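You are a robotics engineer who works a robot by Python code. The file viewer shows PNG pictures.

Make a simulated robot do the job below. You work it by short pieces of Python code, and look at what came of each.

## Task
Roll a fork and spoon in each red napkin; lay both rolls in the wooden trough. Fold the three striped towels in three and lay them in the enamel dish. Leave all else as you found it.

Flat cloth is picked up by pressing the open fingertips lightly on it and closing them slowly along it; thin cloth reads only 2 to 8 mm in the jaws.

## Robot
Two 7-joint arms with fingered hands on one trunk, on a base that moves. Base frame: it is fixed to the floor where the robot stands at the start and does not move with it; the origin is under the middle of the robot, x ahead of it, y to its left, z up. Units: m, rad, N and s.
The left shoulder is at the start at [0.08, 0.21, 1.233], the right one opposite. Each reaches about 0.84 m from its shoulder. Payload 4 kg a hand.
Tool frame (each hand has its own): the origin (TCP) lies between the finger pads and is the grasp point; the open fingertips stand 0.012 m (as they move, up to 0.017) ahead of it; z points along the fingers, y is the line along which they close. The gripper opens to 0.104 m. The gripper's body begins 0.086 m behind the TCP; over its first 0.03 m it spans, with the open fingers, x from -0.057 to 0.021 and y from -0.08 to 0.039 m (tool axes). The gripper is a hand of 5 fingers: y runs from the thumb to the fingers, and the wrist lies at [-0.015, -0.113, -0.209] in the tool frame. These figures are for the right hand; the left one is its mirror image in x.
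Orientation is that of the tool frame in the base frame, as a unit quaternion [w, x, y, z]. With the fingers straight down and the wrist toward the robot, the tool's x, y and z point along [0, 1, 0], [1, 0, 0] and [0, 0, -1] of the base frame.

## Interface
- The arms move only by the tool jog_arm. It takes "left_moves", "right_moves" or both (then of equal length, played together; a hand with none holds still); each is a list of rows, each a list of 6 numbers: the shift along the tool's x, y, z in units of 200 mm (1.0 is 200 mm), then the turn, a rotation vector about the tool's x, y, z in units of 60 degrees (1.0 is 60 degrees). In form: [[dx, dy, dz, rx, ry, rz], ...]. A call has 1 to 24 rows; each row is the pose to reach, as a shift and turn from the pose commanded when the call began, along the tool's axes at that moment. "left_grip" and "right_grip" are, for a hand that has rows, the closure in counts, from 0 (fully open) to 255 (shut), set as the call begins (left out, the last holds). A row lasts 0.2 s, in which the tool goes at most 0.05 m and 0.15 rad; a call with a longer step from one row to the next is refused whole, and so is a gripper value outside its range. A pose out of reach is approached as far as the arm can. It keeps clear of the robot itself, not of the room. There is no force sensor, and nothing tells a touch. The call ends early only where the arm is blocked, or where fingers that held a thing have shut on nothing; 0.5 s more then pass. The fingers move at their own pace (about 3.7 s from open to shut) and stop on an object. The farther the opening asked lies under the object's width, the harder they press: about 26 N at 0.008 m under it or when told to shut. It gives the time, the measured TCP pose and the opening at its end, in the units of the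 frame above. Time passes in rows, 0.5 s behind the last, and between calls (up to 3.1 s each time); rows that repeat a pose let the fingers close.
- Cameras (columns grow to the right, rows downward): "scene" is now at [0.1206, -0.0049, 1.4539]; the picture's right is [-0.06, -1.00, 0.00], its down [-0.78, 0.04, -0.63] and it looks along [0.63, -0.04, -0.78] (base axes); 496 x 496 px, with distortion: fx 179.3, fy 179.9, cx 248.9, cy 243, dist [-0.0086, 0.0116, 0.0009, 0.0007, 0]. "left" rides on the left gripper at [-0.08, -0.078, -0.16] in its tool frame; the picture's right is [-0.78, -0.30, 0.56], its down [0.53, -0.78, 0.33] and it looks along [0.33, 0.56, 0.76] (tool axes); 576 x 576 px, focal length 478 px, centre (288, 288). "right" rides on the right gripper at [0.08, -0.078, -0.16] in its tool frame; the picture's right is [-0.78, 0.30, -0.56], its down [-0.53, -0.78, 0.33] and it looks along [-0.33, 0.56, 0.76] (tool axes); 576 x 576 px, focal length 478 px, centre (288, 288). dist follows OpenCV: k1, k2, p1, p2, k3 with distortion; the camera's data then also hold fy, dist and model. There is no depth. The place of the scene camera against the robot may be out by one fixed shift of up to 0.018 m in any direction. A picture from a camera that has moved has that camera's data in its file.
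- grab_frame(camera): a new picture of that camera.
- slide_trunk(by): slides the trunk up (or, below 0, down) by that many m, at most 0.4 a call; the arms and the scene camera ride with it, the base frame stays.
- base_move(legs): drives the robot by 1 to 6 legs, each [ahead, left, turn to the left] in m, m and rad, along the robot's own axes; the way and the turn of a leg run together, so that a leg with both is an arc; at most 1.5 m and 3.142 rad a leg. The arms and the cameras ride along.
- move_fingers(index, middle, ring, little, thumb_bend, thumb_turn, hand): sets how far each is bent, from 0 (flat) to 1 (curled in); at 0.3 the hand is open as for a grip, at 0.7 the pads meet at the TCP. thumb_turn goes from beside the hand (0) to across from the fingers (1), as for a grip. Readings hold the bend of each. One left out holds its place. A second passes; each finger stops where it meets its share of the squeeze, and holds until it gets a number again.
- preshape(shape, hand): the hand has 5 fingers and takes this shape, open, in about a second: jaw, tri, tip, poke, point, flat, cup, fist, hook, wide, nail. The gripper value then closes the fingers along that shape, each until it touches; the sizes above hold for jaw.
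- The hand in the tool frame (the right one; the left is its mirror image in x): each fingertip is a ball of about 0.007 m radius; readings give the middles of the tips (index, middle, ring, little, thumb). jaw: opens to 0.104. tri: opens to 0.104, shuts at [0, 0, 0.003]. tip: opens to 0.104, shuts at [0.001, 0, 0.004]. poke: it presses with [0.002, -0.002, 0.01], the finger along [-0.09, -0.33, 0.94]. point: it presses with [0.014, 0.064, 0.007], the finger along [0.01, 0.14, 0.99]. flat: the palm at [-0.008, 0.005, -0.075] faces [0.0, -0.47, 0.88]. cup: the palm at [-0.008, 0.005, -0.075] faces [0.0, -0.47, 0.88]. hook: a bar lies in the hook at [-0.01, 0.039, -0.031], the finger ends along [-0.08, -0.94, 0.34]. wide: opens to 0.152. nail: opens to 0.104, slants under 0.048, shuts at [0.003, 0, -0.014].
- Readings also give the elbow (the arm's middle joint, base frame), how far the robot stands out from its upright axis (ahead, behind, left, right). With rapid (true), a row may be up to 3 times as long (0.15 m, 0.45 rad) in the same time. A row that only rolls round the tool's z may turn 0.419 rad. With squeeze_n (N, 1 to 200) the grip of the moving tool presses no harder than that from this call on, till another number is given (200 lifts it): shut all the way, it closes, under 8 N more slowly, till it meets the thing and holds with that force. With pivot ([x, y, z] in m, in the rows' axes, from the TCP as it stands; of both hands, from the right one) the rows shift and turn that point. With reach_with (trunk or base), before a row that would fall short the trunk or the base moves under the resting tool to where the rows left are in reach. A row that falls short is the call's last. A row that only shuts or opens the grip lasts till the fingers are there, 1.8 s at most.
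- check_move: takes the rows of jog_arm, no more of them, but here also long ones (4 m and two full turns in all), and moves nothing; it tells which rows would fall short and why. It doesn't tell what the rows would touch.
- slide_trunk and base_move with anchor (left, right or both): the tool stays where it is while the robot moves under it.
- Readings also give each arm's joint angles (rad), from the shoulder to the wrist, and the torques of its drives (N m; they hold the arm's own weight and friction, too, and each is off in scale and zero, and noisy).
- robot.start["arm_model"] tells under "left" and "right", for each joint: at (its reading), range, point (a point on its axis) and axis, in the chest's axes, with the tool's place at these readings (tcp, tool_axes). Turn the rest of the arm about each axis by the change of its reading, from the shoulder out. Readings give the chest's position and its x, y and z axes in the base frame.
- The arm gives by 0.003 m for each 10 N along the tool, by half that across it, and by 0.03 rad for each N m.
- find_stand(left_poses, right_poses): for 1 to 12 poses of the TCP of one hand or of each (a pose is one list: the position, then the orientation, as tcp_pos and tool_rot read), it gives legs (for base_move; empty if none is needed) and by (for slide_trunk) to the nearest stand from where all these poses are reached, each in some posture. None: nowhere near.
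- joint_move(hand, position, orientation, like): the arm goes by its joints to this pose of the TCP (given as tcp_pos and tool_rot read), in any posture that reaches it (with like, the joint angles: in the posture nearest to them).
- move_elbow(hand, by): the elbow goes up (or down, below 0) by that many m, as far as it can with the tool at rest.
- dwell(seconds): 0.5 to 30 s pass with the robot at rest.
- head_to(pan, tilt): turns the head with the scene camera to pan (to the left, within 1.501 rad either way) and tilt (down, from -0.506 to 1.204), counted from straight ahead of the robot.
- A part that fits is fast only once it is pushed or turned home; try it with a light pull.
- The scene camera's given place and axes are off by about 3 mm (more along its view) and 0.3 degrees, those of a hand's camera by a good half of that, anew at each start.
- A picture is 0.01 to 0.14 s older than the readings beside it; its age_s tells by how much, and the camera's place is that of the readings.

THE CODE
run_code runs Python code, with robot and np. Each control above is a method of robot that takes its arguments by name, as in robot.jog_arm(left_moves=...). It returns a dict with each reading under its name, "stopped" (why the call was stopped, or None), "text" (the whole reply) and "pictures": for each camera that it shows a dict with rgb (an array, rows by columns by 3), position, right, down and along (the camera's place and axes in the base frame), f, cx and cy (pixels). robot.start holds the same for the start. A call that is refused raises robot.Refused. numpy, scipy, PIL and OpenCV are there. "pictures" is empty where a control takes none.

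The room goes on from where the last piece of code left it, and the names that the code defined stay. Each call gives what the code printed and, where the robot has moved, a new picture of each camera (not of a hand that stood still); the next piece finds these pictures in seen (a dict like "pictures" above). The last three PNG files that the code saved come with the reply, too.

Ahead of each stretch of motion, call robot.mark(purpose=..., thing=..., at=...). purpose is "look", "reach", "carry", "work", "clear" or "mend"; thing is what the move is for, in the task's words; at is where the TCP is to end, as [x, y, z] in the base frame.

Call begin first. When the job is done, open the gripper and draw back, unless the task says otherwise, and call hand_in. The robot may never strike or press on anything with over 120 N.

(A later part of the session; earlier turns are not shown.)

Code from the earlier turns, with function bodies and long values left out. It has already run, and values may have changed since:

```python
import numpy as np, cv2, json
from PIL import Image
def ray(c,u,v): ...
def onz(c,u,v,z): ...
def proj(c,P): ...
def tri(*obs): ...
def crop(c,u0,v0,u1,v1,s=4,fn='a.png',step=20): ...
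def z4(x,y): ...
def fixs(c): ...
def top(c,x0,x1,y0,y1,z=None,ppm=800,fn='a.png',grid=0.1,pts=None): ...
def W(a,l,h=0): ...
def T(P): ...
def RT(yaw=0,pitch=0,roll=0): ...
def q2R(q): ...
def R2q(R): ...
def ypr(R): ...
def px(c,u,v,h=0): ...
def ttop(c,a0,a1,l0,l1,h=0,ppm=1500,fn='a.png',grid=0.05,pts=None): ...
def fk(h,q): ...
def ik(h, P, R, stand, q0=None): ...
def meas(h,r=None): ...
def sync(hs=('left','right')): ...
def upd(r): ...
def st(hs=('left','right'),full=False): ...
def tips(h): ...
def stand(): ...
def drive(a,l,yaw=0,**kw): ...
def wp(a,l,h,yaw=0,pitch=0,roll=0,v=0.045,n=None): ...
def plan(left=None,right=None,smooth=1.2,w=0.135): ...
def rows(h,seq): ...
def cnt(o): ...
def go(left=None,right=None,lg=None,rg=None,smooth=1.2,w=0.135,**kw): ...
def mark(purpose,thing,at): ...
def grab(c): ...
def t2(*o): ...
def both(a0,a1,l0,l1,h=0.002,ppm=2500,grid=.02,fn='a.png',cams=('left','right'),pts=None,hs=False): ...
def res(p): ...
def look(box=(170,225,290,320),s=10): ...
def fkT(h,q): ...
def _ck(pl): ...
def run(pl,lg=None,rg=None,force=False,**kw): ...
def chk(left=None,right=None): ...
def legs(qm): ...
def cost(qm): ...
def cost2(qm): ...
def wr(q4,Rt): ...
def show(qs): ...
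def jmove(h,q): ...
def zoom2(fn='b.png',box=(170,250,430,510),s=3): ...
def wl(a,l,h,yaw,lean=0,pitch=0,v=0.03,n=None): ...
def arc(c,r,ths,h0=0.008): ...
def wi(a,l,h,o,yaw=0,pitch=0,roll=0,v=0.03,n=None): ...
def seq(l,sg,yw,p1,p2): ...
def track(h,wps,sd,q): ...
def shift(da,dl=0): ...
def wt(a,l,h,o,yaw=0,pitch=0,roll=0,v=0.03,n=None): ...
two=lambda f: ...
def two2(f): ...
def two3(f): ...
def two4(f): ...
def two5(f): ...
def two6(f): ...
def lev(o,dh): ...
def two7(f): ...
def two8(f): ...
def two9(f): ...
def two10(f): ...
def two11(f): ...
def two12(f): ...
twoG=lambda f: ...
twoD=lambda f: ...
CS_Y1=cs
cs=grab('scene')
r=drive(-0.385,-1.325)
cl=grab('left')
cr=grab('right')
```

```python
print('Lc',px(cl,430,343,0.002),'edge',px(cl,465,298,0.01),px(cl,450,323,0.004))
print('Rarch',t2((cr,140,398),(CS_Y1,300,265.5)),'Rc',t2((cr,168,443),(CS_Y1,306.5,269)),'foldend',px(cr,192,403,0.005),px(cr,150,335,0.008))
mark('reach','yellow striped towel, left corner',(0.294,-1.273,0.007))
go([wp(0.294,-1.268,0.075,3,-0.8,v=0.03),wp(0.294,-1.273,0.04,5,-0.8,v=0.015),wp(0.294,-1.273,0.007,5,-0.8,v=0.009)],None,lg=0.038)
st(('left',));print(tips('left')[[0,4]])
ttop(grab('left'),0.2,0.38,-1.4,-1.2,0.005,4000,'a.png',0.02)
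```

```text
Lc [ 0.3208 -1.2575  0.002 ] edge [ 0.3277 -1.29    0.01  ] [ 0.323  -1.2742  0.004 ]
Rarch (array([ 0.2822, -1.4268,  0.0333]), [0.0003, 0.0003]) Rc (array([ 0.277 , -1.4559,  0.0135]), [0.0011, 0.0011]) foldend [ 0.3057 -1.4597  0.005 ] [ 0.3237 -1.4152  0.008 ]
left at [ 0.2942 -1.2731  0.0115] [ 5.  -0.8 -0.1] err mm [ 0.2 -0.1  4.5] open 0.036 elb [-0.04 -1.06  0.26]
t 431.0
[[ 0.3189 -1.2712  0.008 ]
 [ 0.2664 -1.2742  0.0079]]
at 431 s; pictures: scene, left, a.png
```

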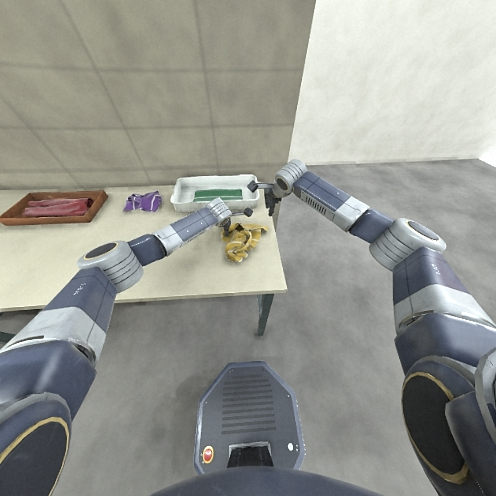

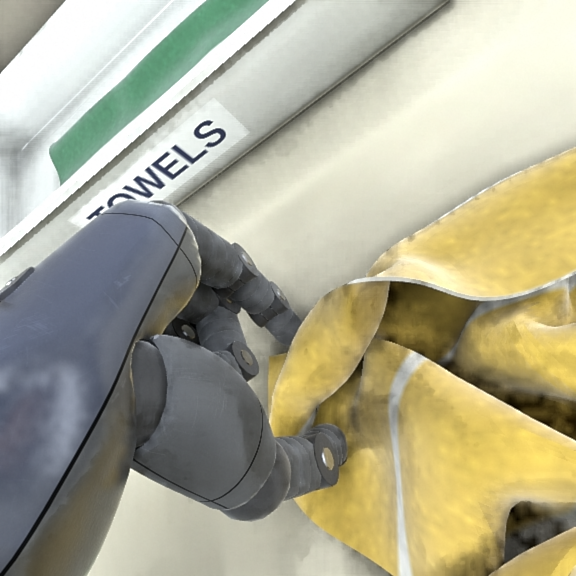

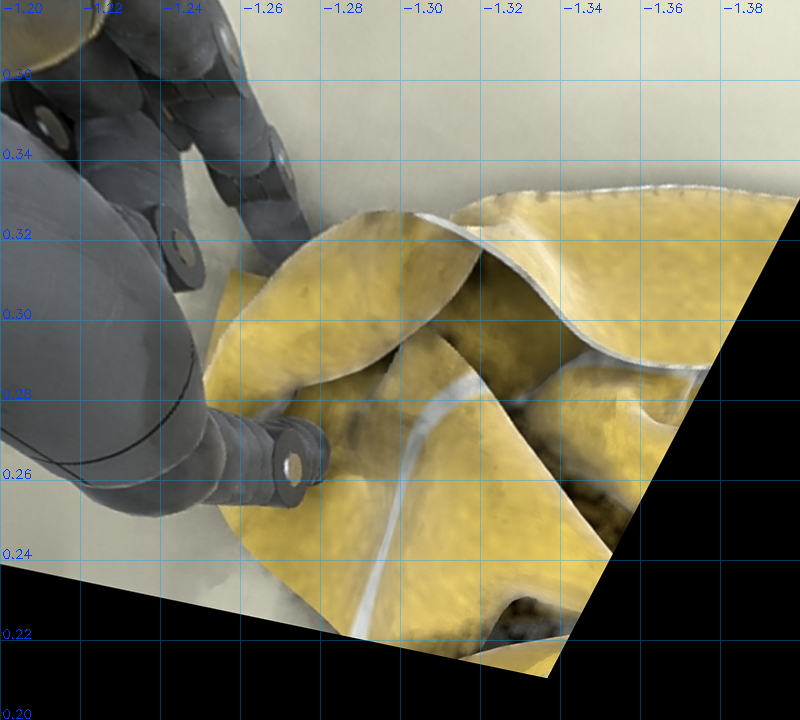

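```python
go([wp(0.294,-1.273,0.0125,5,-0.8,n=1.5),wp(0.294,-1.273,0.0125,5,-0.8,n=6.5)],None,lg=0,smooth=0.01,squeeze_n=10)
mark('reach','yellow striped towel, right corner',(0.293,-1.437,0.06))
go([wp(0.294,-1.268,0.028,2,-0.8,v=0.012),wp(0.294,-1.228,0.045,-15,-0.8,v=0.02)],[wp(0.293,-1.448,0.10,10,0,v=0.02),wp(0.291,-1.437,0.06,12,-0.8,v=0.02)],rg=0.045)
st()
both(0.18,0.38,-1.49,-1.2,0.015,2300,0.02,'a.png',hs=True)
```

```text
left at [ 0.2947 -1.2279  0.0455] [-14.9  -1.    0.1] err mm [0.7 0.1 0.5] open 0.0 elb [-0.05 -1.    0.27]
right at [ 0.2911 -1.4368  0.0596] [12.  -0.9 -0.2] err mm [ 0.1  0.2 -0.4] open 0.0445 elb [-0.06 -1.67  0.27]
t 434.8
at 435 s; pictures: scene, right, left, a.png
```

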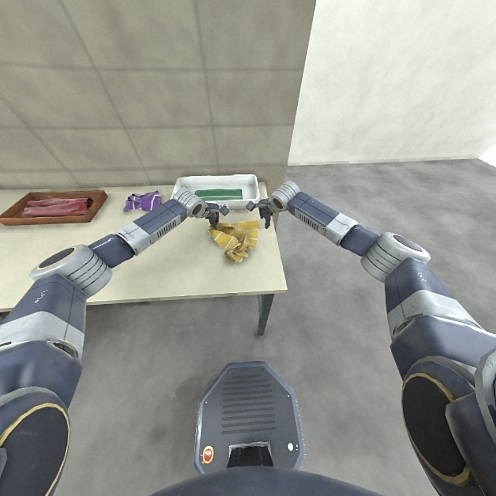

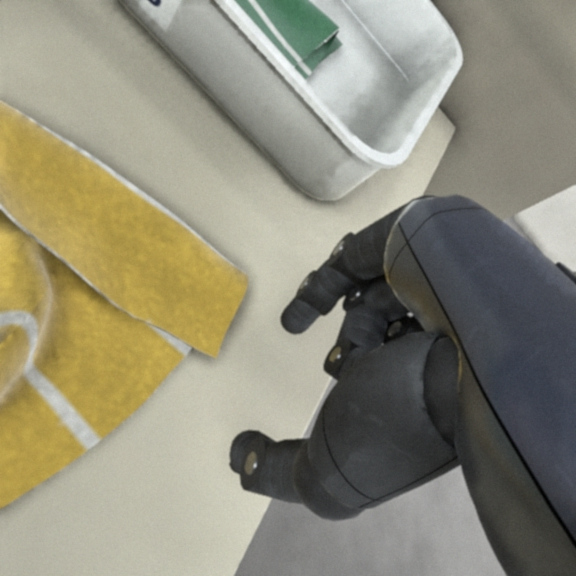

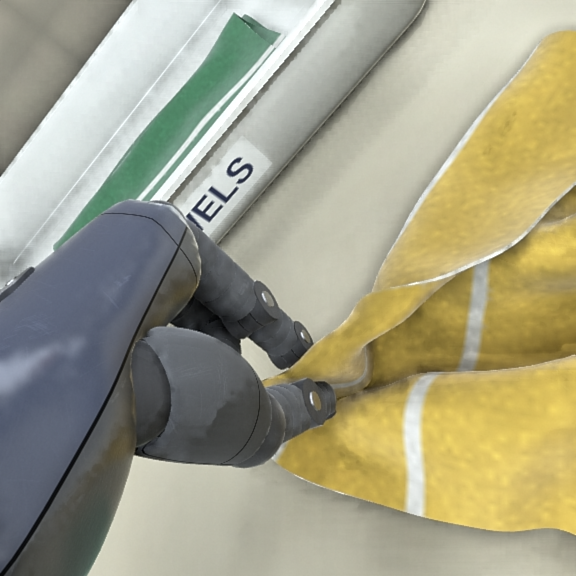

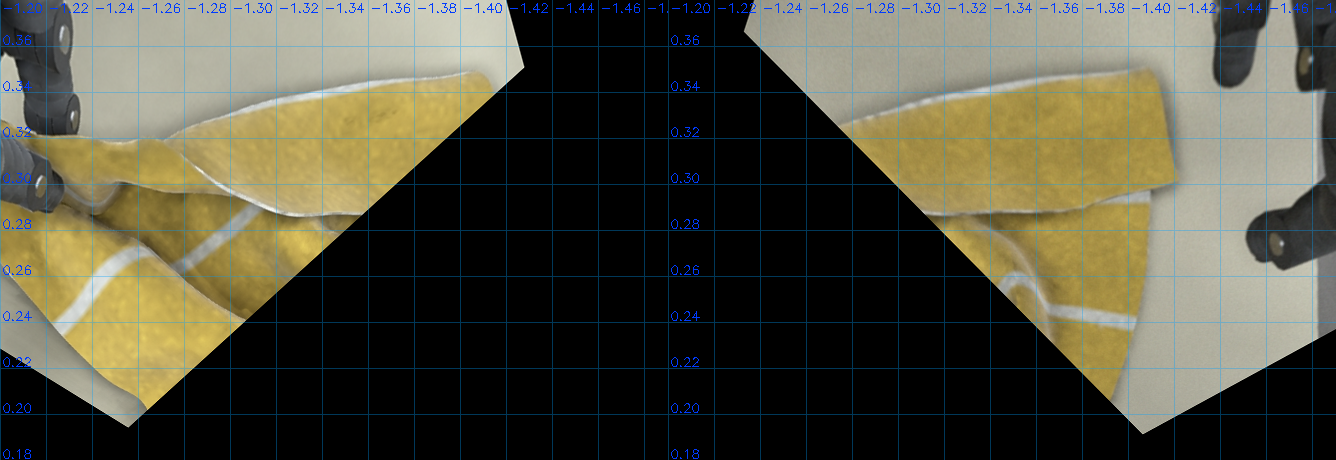

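```python
st(('left','right'),True)
print(stand())
```

```text
left at [ 0.2947 -1.2279  0.0455] [-14.9  -1.    0.1] err mm [0.7 0.1 0.5] open 0.0 elb [-0.05 -1.    0.27]
   q [0.391, 1.215, -1.431, 1.011, 0.915, -0.88, 0.463] 
   tq [-0.39, 21.38, 6.69, 3.36, -0.21, 0.66, 0.12] 
   bend [0.68, 1.0, 1.0, 1.0, 0.7, 1.0] 
   tips [[0.2989, -1.2331, 0.0407], [0.2947, -1.2184, 0.1037], [0.2967, -1.2026, 0.1113], [0.2973, -1.1903, 0.1153], [0.2861, -1.2267, 0.0413]]
right at [ 0.2911 -1.4368  0.0596] [12.  -0.9 -0.2] err mm [ 0.1  0.2 -0.4] open 0.0445 elb [-0.06 -1.67  0.27]
   q [0.393, 1.208, -1.379, 1.056, 0.846, -0.956, 0.522] 
   tq [-0.12, 14.2, 4.55, 2.68, -0.34, 0.76, 0.05] 
   bend [0.52, 0.93, 0.95, 0.96, 0.53, 1.0] 
   tips [[0.3197, -1.4303, 0.0564], [0.2886, -1.4467, 0.1067], [0.2887, -1.4629, 0.1144], [0.2903, -1.4741, 0.1217], [0.2618, -1.4433, 0.0564]]
t 434.8
[-0.3841 -1.3315  1.2281  0.    ]
at 435 s; pictures: none, as the robot has not moved
```

```python
s=grab('scene');L=grab('left');R_=grab('right')
Image.fromarray(np.hstack([L['rgb'],R_['rgb']])).save('a.png')
crop(s,100,80,400,330,3,'b.png')
both(0.10,0.42,-1.48,-1.14,0.012,2200,.02,'c.png',hs=True)
```

```text
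at 435 s; pictures: a.png, b.png, c.png
```

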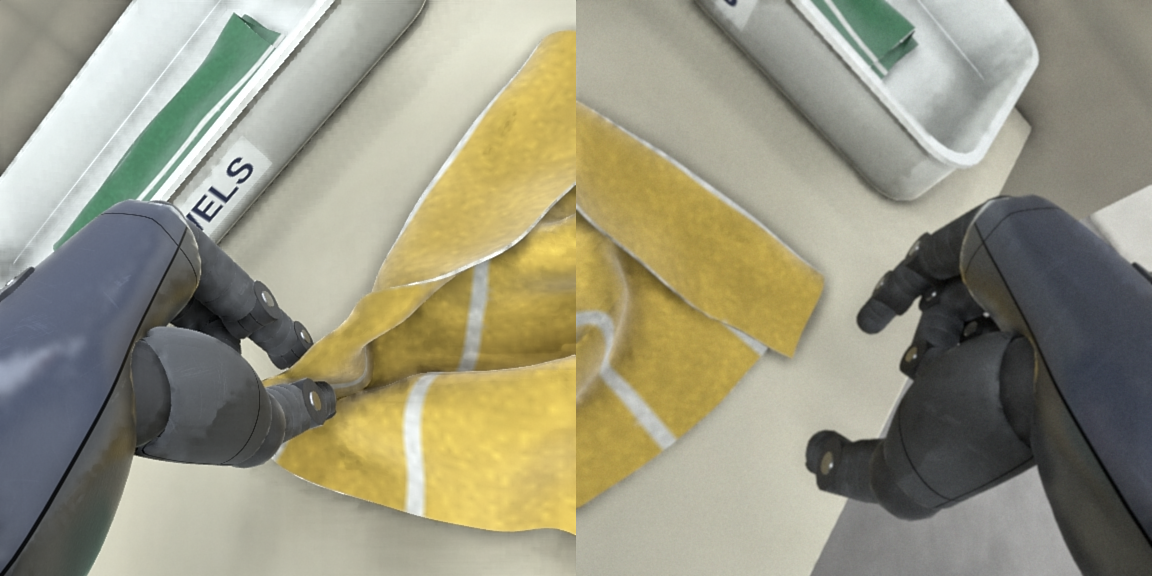

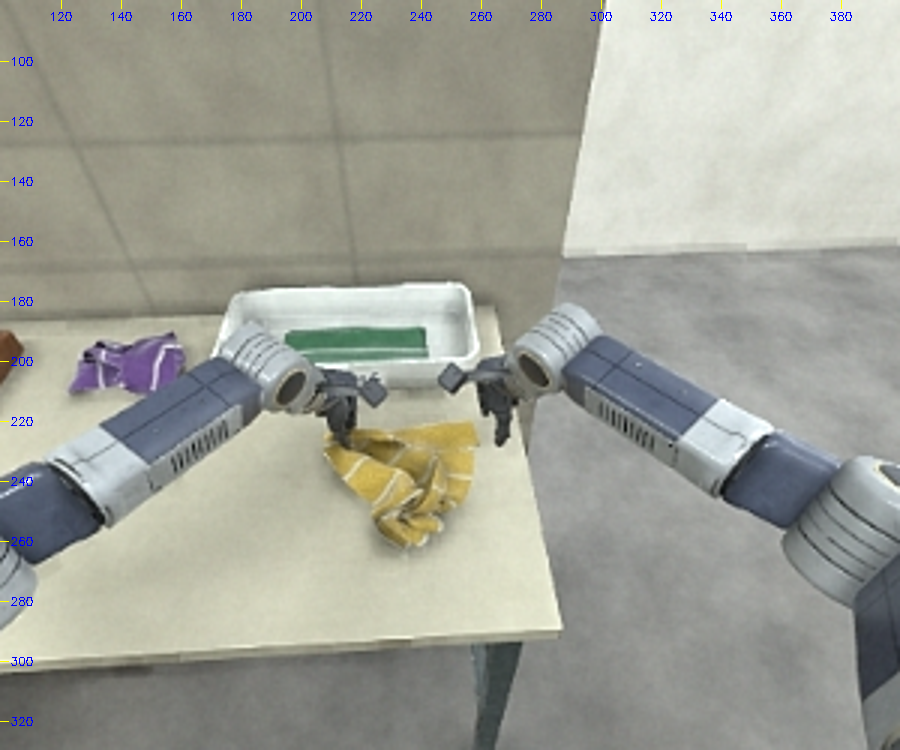

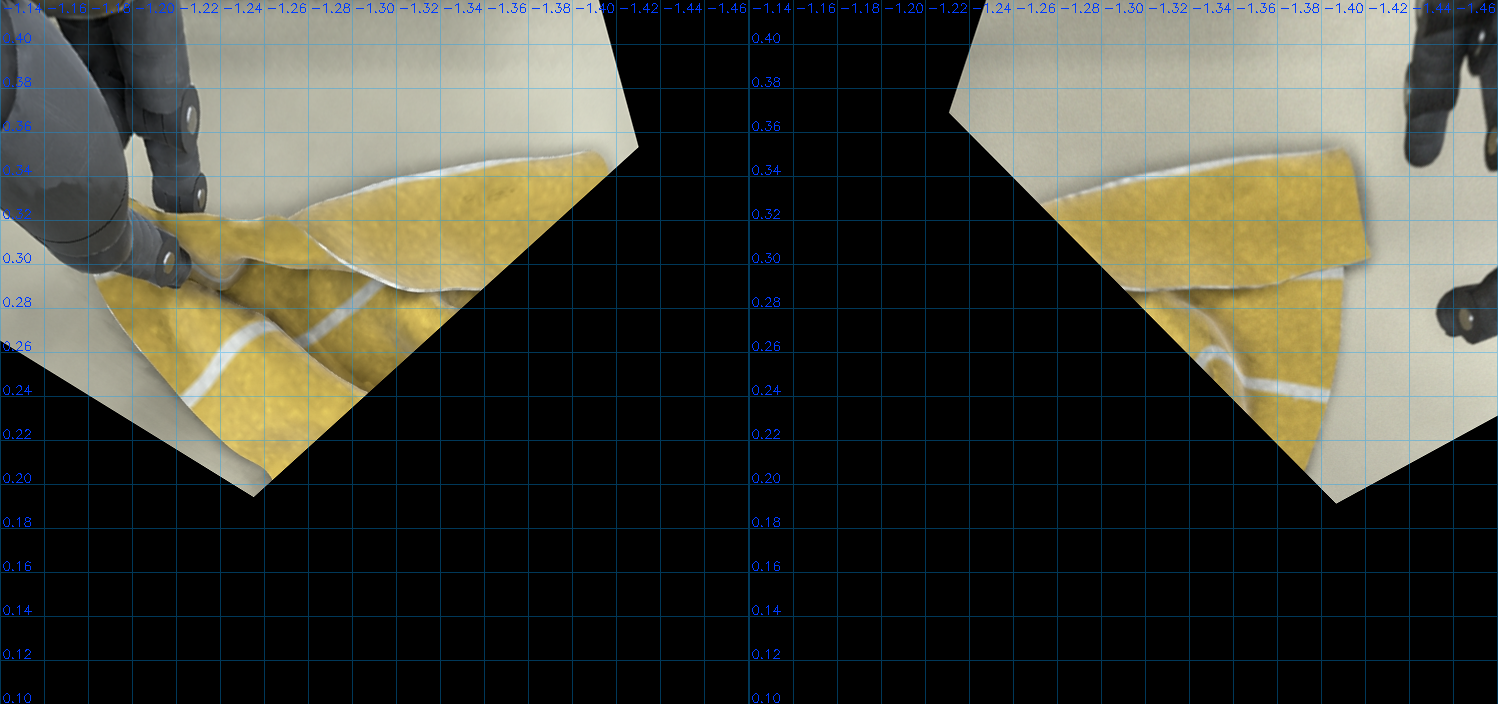

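```python
mark('reach','yellow striped towel',(0.327,-1.393,0.008))
Lw=[wp(0.297,-1.222,0.045,-19,-1),wp(0.297,-1.221,0.045,-19,-1),wp(0.297,-1.221,0.045,-19,-1)]
Rw=[wp(0.322,-1.398,0.032,17,-1),wp(0.327,-1.393,0.016,17,-0.8,v=0.02),wp(0.327,-1.393,0.0075,17,-0.8,v=0.008)]
go(Lw,Rw,rg=0.042)
st(('left','right'),True)
R_=grab('right');L=grab('left')
Image.fromarray(np.hstack([L['rgb'],R_['rgb']])).save('a.png')
```

```text
left at [ 0.2973 -1.221   0.0454] [-18.9  -0.9   0. ] err mm [0.3 0.  0.4] open 0.0 elb [-0.06 -0.99  0.27]
   q [0.4, 1.213, -1.415, 0.972, 0.998, -0.852, 0.311] 
   tq [-0.21, 21.68, 6.82, 3.09, -0.08, 0.78, 0.01] 
   bend [0.68, 1.0, 1.0, 1.0, 0.7, 1.0] 
   tips [[0.3011, -1.2264, 0.0406], [0.298, -1.2114, 0.1036], [0.3011, -1.1958, 0.1111], [0.3026, -1.1836, 0.1152], [0.2887, -1.2191, 0.0412]]
right at [ 0.3276 -1.3919  0.012 ] [16.9 -0.8 -0.3] err mm [0.6 1.1 4.5] open 0.0425 elb [-0.03 -1.6   0.26]
   q [0.138, 1.194, -1.344, 0.649, 0.976, -0.761, 0.298] 
   tq [-0.68, 11.73, 1.65, 1.06, -0.04, 0.27, -0.12] 
   bend [0.54, 0.93, 0.95, 0.96, 0.55, 1.0] 
   tips [[0.3543, -1.3836, 0.0071], [0.3261, -1.4019, 0.0591], [0.3275, -1.418, 0.0668], [0.3301, -1.429, 0.0742], [0.2996, -1.4001, 0.0083]]
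t 436.9
at 437 s; pictures: scene, right, left, a.png
```

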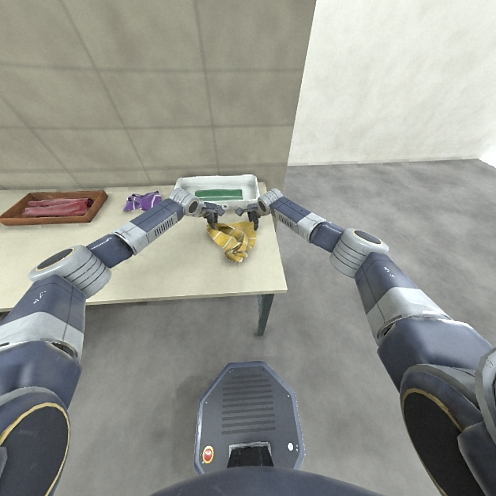

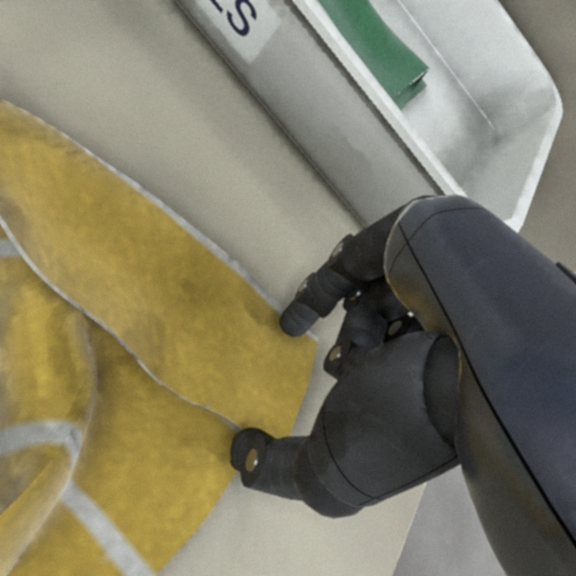

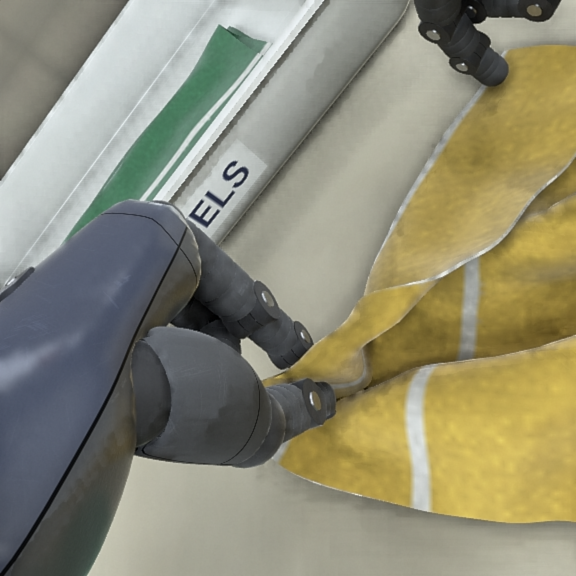

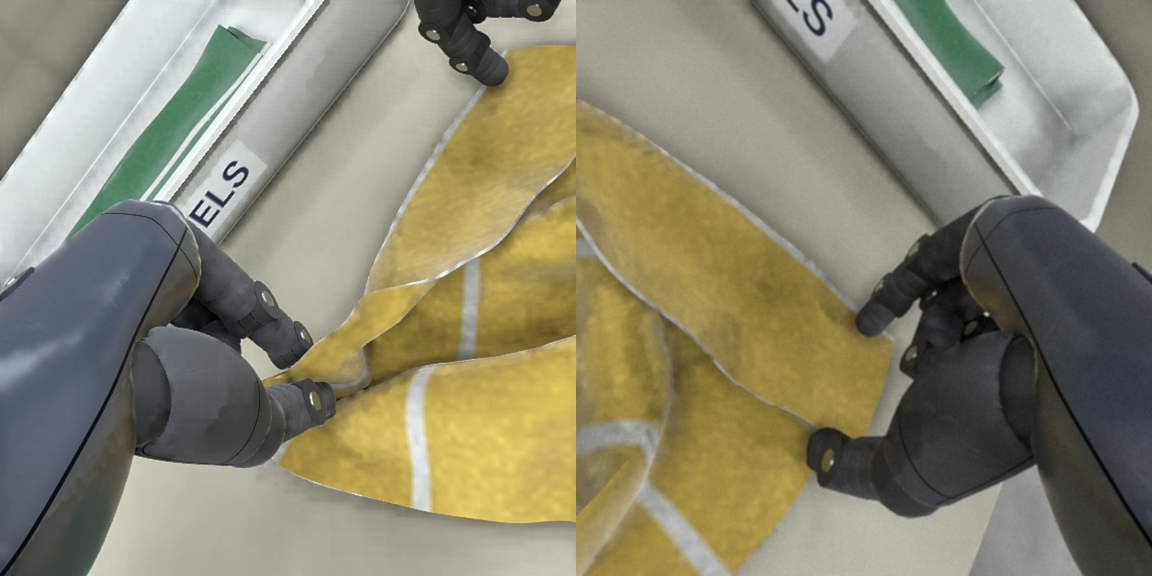

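```python
Rw=[wp(0.327,-1.393,0.0085,17,-0.8,n=9)]
go(None,Rw,rg=0,squeeze_n=10)
mark('work','yellow striped towel',(0.31,-1.40,0.07))
go([wp(0.297,-1.215,0.07,-17,-3,v=0.02)],[wp(0.315,-1.397,0.07,16,-3,v=0.02)])
st(('left','right'),False)
R_=grab('right');L=grab('left')
Image.fromarray(np.hstack([L['rgb'],R_['rgb']])).save('a.png')
```

```text
left at [ 0.298  -1.2146  0.07  ] [-17.3  -3.    0. ] err mm [1.  0.4 0. ] open 0.0 elb [-0.06 -0.98  0.28]
right at [ 0.3145 -1.3966  0.0702] [16.1 -2.8 -0.2] err mm [-0.5  0.4  0.2] open 0.0 elb [-0.04 -1.63  0.28]
t 442.8
at 443 s; pictures: scene, right, left, a.png
```

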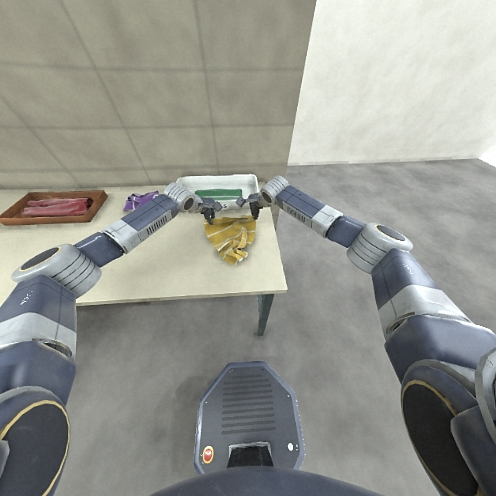

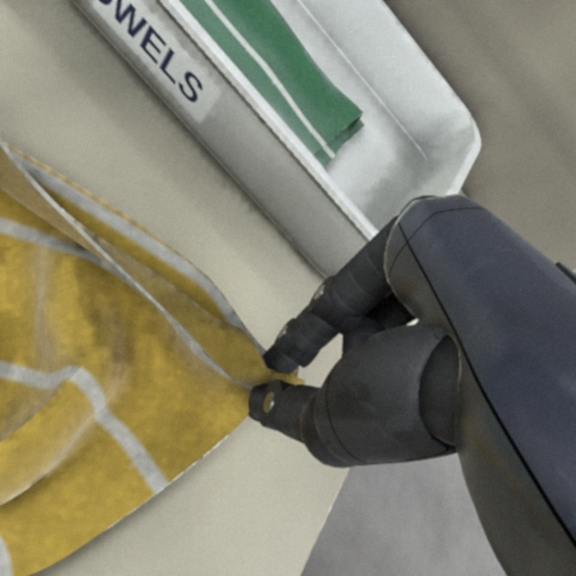

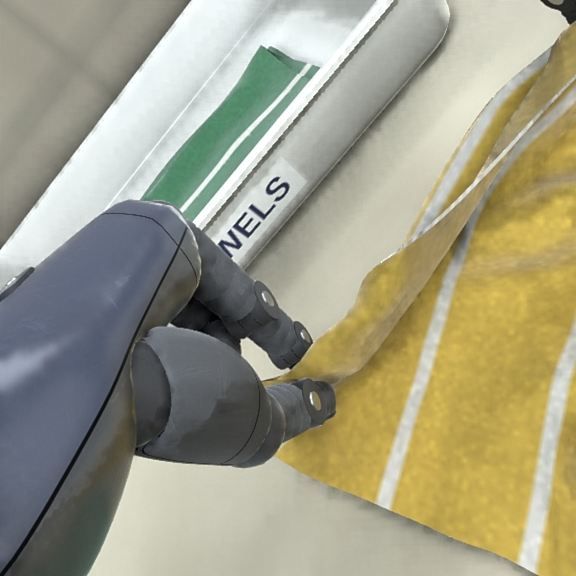

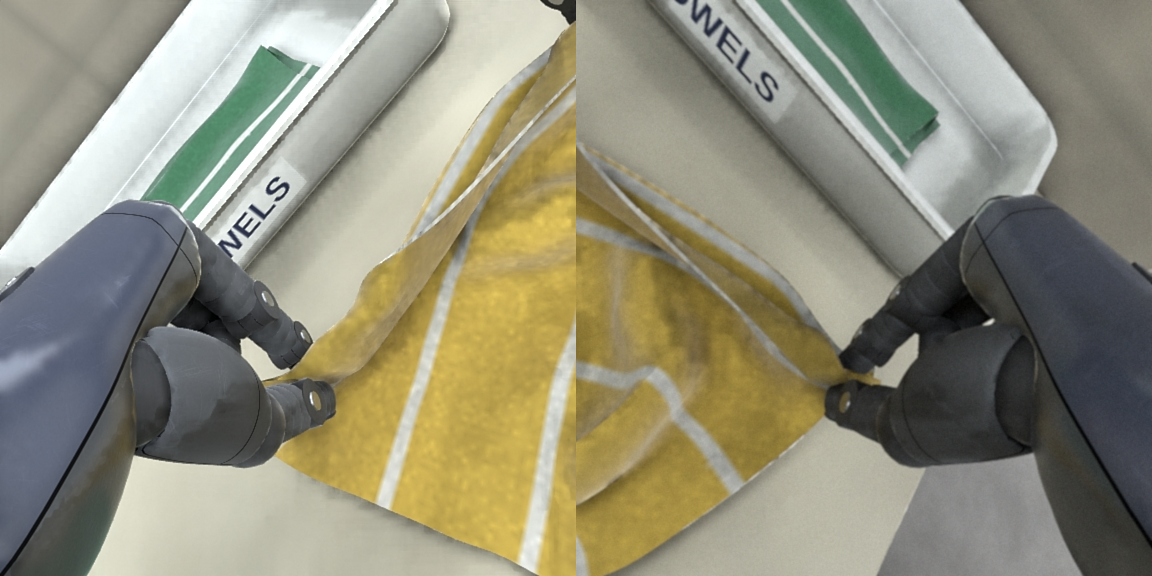

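```python
mark('work','yellow striped towel',(0.19,-1.425,0.39))
tw=lambda f:(f(-1.232,1),f(-1.427,-1))
Lw=[wp(0.26,-1.222,0.2,-15,-12,v=0.035),wp(0.19,-1.232,0.39,-13,-25,v=0.035)]
Rw=[wp(0.265,-1.413,0.2,15,-12,v=0.035),wp(0.19,-1.427,0.39,13,-25,v=0.035)]
go(Lw,Rw)
st(('left','right'),False)
s=grab('scene');crop(s,150,90,330,300,4,'b.png')
```

```text
left at [ 0.1905 -1.2314  0.39  ] [-12.9 -25.    0.1] err mm [0.5 0.6 0. ] open 0.0 elb [-0.08 -0.92  0.4 ]
right at [ 0.1889 -1.4261  0.3902] [ 13.  -25.    0.2] err mm [-1.1  0.9  0.2] open 0.0 elb [-0.08 -1.74  0.39]
t 445.9
at 447 s; pictures: scene, right, left, b.png
```

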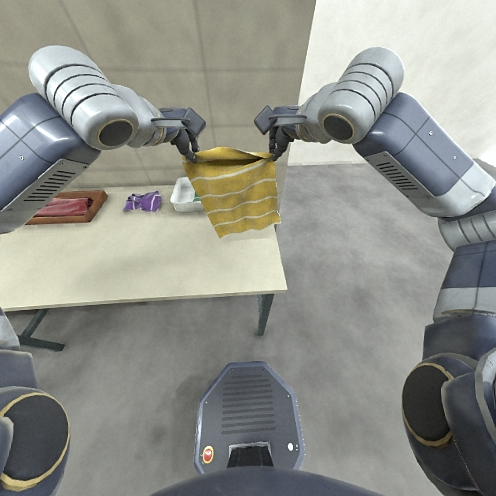

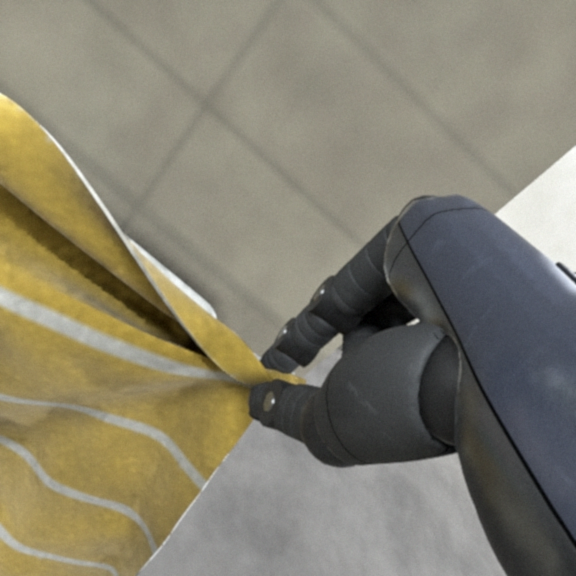

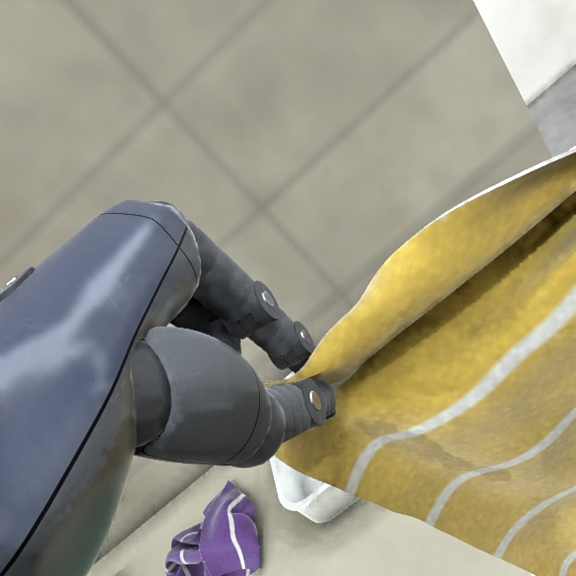

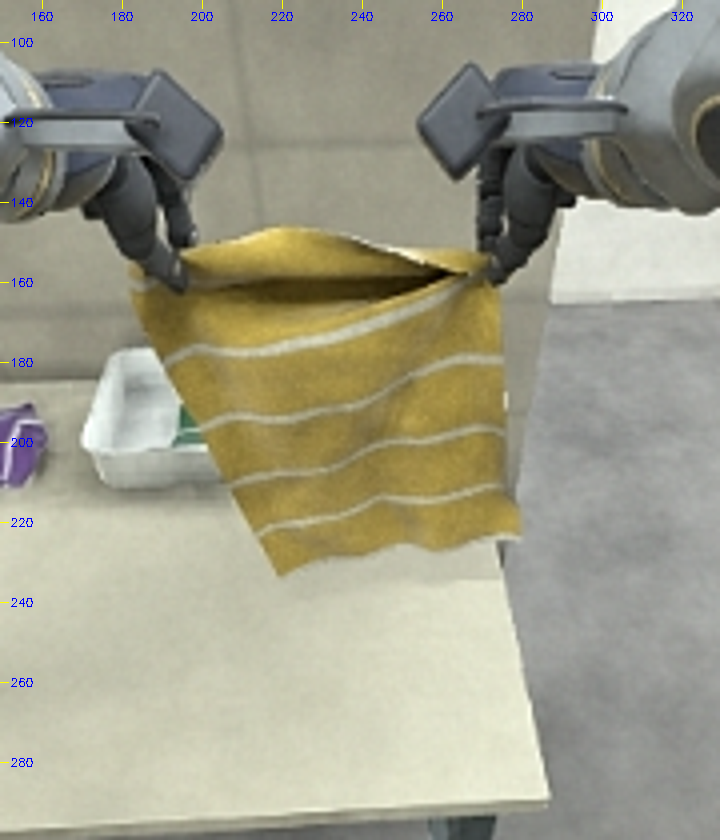

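```python
def ona(c,u,v,a):
    p0=px(c,u,v,0.0);p1=px(c,u,v,0.2);t=(a-p0[0])/(p1[0]-p0[0]);return p0+(p1-p0)*t
for nm,uv in dict(BL=(219,233),BR=(279.5,224),s1L=(214.3,222.5),s2L=(207.5,210.3),s3L=(200,196.8),s4L=(191,180),s1R=(274,211.3),s2R=(275,197),s3R=(275,179)).items():
    print(nm,[ona(s,*uv,a).round(3) for a in (0.18,0.2)])
print(s['position'],T(s['position']))
# table edge
print([px(s,u,v,0).round(3) for u,v in [(286.5,289),(160,295.3)]])
```

```text
BL [array([ 0.18 , -1.26 ,  0.118]), array([ 0.2  , -1.257,  0.096])]
BR [array([ 0.18 , -1.473,  0.151]), array([ 0.2  , -1.479,  0.13 ])]
s1L [array([ 0.18 , -1.251,  0.171]), array([ 0.2  , -1.247,  0.151])]
s2L [array([ 0.18 , -1.238,  0.224]), array([ 0.2  , -1.234,  0.207])]
s3L [array([ 0.18 , -1.226,  0.275]), array([ 0.2  , -1.221,  0.261])]
s4L [array([ 0.18 , -1.214,  0.33 ]), array([ 0.2  , -1.208,  0.317])]
s1R [array([ 0.18 , -1.448,  0.209]), array([ 0.2  , -1.453,  0.192])]
s2R [array([ 0.18 , -1.445,  0.265]), array([ 0.2  , -1.449,  0.25 ])]
s3R [array([ 0.18 , -1.438,  0.324]), array([ 0.2  , -1.442,  0.312])]
[ 0.362  -1.0307  1.4449] [-0.2533 -1.3414  0.5939]
[array([ 0.008, -1.49 ,  0.   ]), array([ 0.011, -1.05 ,  0.   ])]
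at 447 s; pictures: none, as the robot has not moved
```

```python
mark('carry','yellow striped towel',(0.255,-1.118,0.04))
drive(-0.465,-1.217)
st(('left','right'),False)
Lw=[wp(-0.008,-1.118,0.335,-13,-22),wp(-0.008,-1.118,0.262,-13,-22,v=0.035),wp(0.10,-1.118,0.165,-13,-22,v=0.035),wp(0.19,-1.118,0.09,-13,-24,v=0.035),wp(0.25,-1.118,0.045,-13,-25,v=0.025)]
Rw=[wp(-0.008,-1.308,0.30,13,-22),wp(-0.008,-1.308,0.22,13,-22,v=0.035),wp(0.08,-1.308,0.14,13,-22,v=0.035),wp(0.155,-1.308,0.08,13,-24,v=0.035),wp(0.205,-1.308,0.042,13,-25,v=0.025)]
print(chk(Lw,Rw))
s=grab('scene');crop(s,150,90,330,300,4,'b.png')
```

```text
stand [-0.4687 -1.2128  1.2282 -0.1719]
left at [ 0.1081 -1.1139  0.39  ] [-13.  -25.1   0. ] err mm [0. 0. 0.] open 0.0 elb [-0.16 -0.8   0.4 ]
right at [ 0.1063 -1.3086  0.3904] [ 12.8 -25.1  -0.2] err mm [0. 0. 0.] open 0.0 elb [-0.16 -1.62  0.39]
t 449.6
18 rows: every row is in reach
None
at 451 s; pictures: scene, right, left, b.png
```

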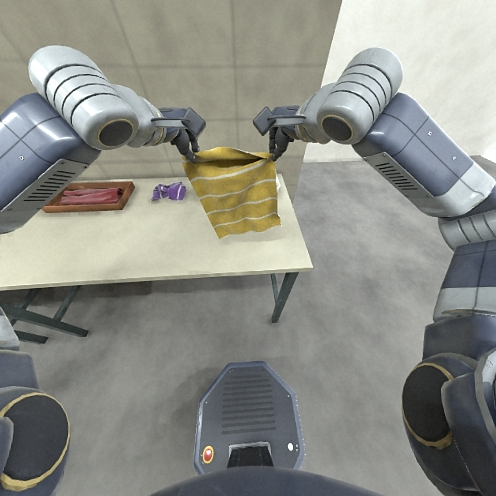

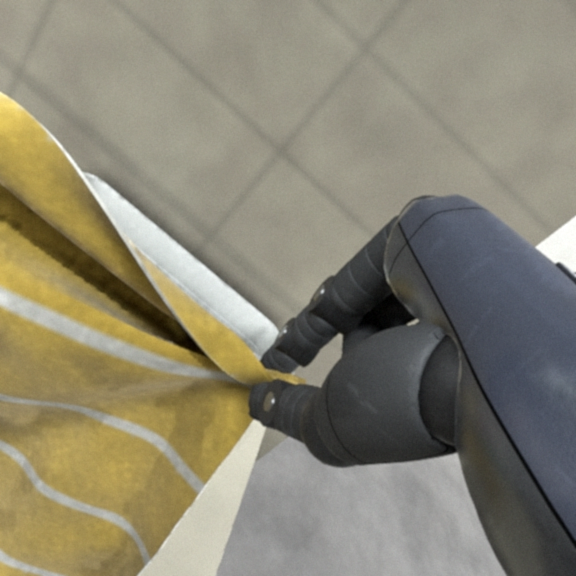

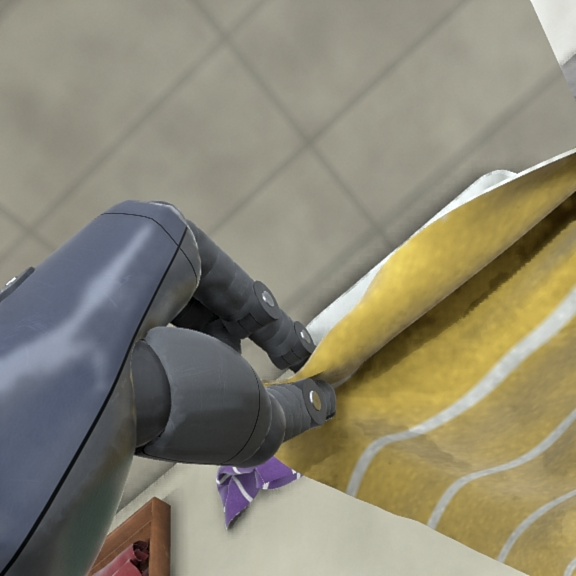

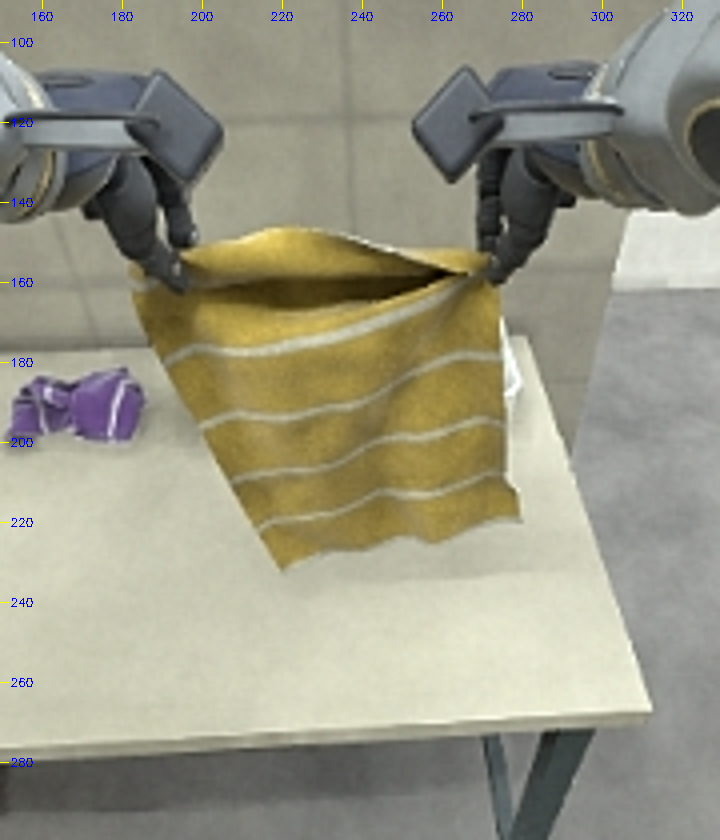

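```python
Lw=[wp(-0.025,-1.114,0.335,-13,-20),wp(-0.028,-1.114,0.255,-13,-20,v=0.035)]
Rw=[wp(-0.025,-1.304,0.295,13,-20),wp(-0.028,-1.304,0.212,13,-20,v=0.035)]
go(Lw,Rw)
st(('left','right'),False)
s=grab('scene');crop(s,150,130,330,340,4,'b.png')
```

```text
left at [-0.0282 -1.1152  0.2551] [-12.8 -20.   -0.1] err mm [-0.2 -1.2  0.1] open 0.0 elb [-0.2  -0.77  0.34]
right at [-0.028  -1.304   0.2118] [ 12.7 -19.9   0.3] err mm [-0.   0.  -0.2] open 0.0 elb [-0.21 -1.65  0.3 ]
t 455.4
at 456 s; pictures: scene, right, left, b.png
```

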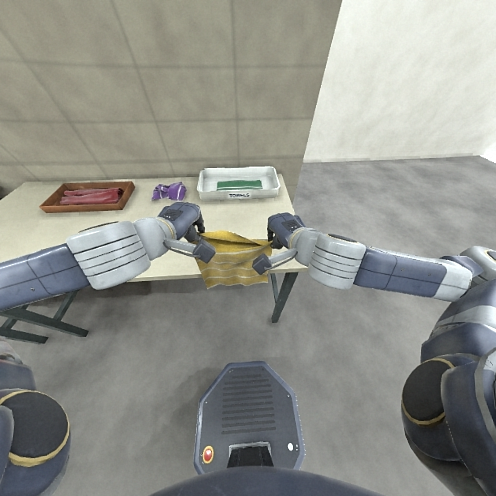

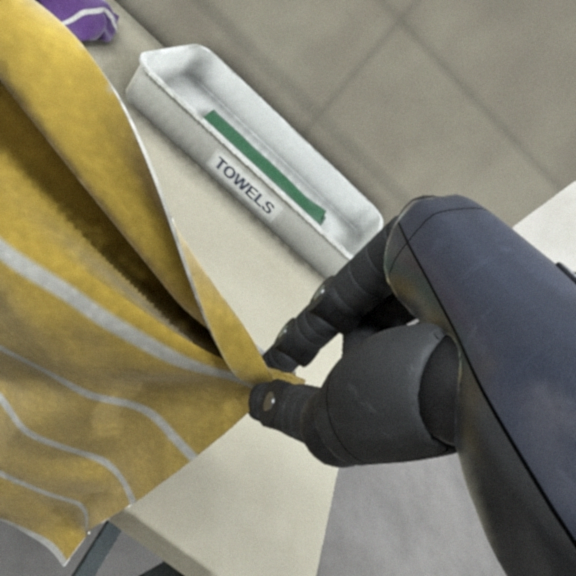

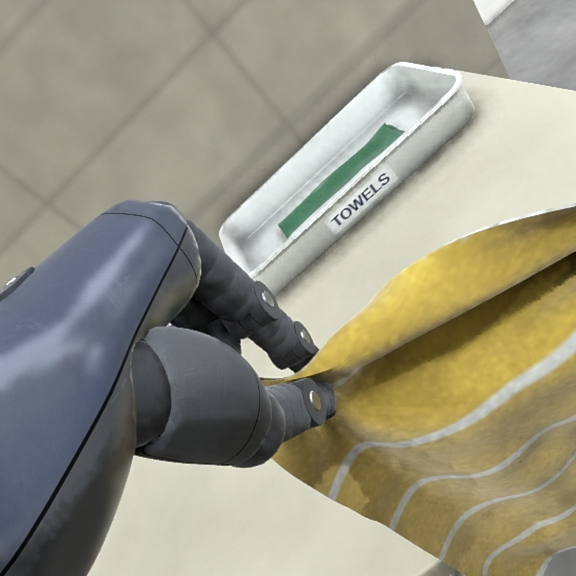

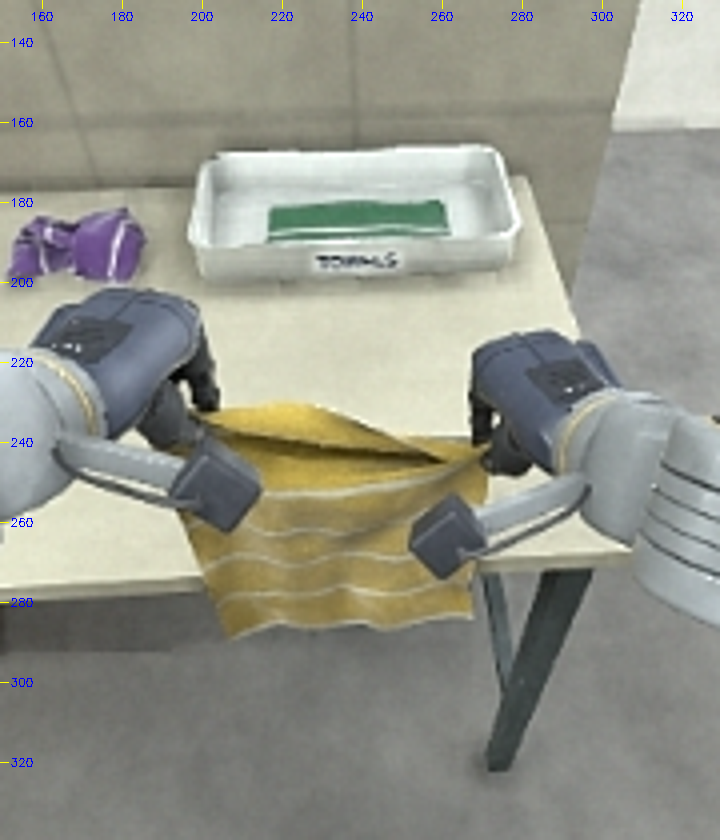

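```python
Lw=[wp(0.03,-1.114,0.215,-13,-21,v=0.035),wp(0.11,-1.114,0.145,-13,-22,v=0.035),wp(0.19,-1.114,0.08,-13,-24,v=0.035),wp(0.25,-1.114,0.04,-13,-25,v=0.025)]
Rw=[wp(0.025,-1.304,0.178,13,-21,v=0.035),wp(0.09,-1.304,0.12,13,-22,v=0.035),wp(0.155,-1.304,0.07,13,-24,v=0.035),wp(0.205,-1.304,0.036,13,-25,v=0.025)]
go(Lw,Rw)
st(('left','right'),False)
s=grab('scene');crop(s,180,190,300,300,7,'b.png',10)
ttop(s,-0.08,0.40,-1.42,-1.0,0.002,2000,'c.png',0.02)
```

```text
left at [ 0.2498 -1.1146  0.0403] [-13.  -24.7   0.2] err mm [-0.2 -0.6  0.3] open 0.0 elb [-0.16 -0.86  0.25]
right at [ 0.205  -1.3041  0.0357] [ 13.  -25.1   0.1] err mm [ 0.  -0.1 -0.3] open 0.0 elb [-0.18 -1.58  0.23]
t 460.6
at 461 s; pictures: scene, right, left, b.png, c.png
```

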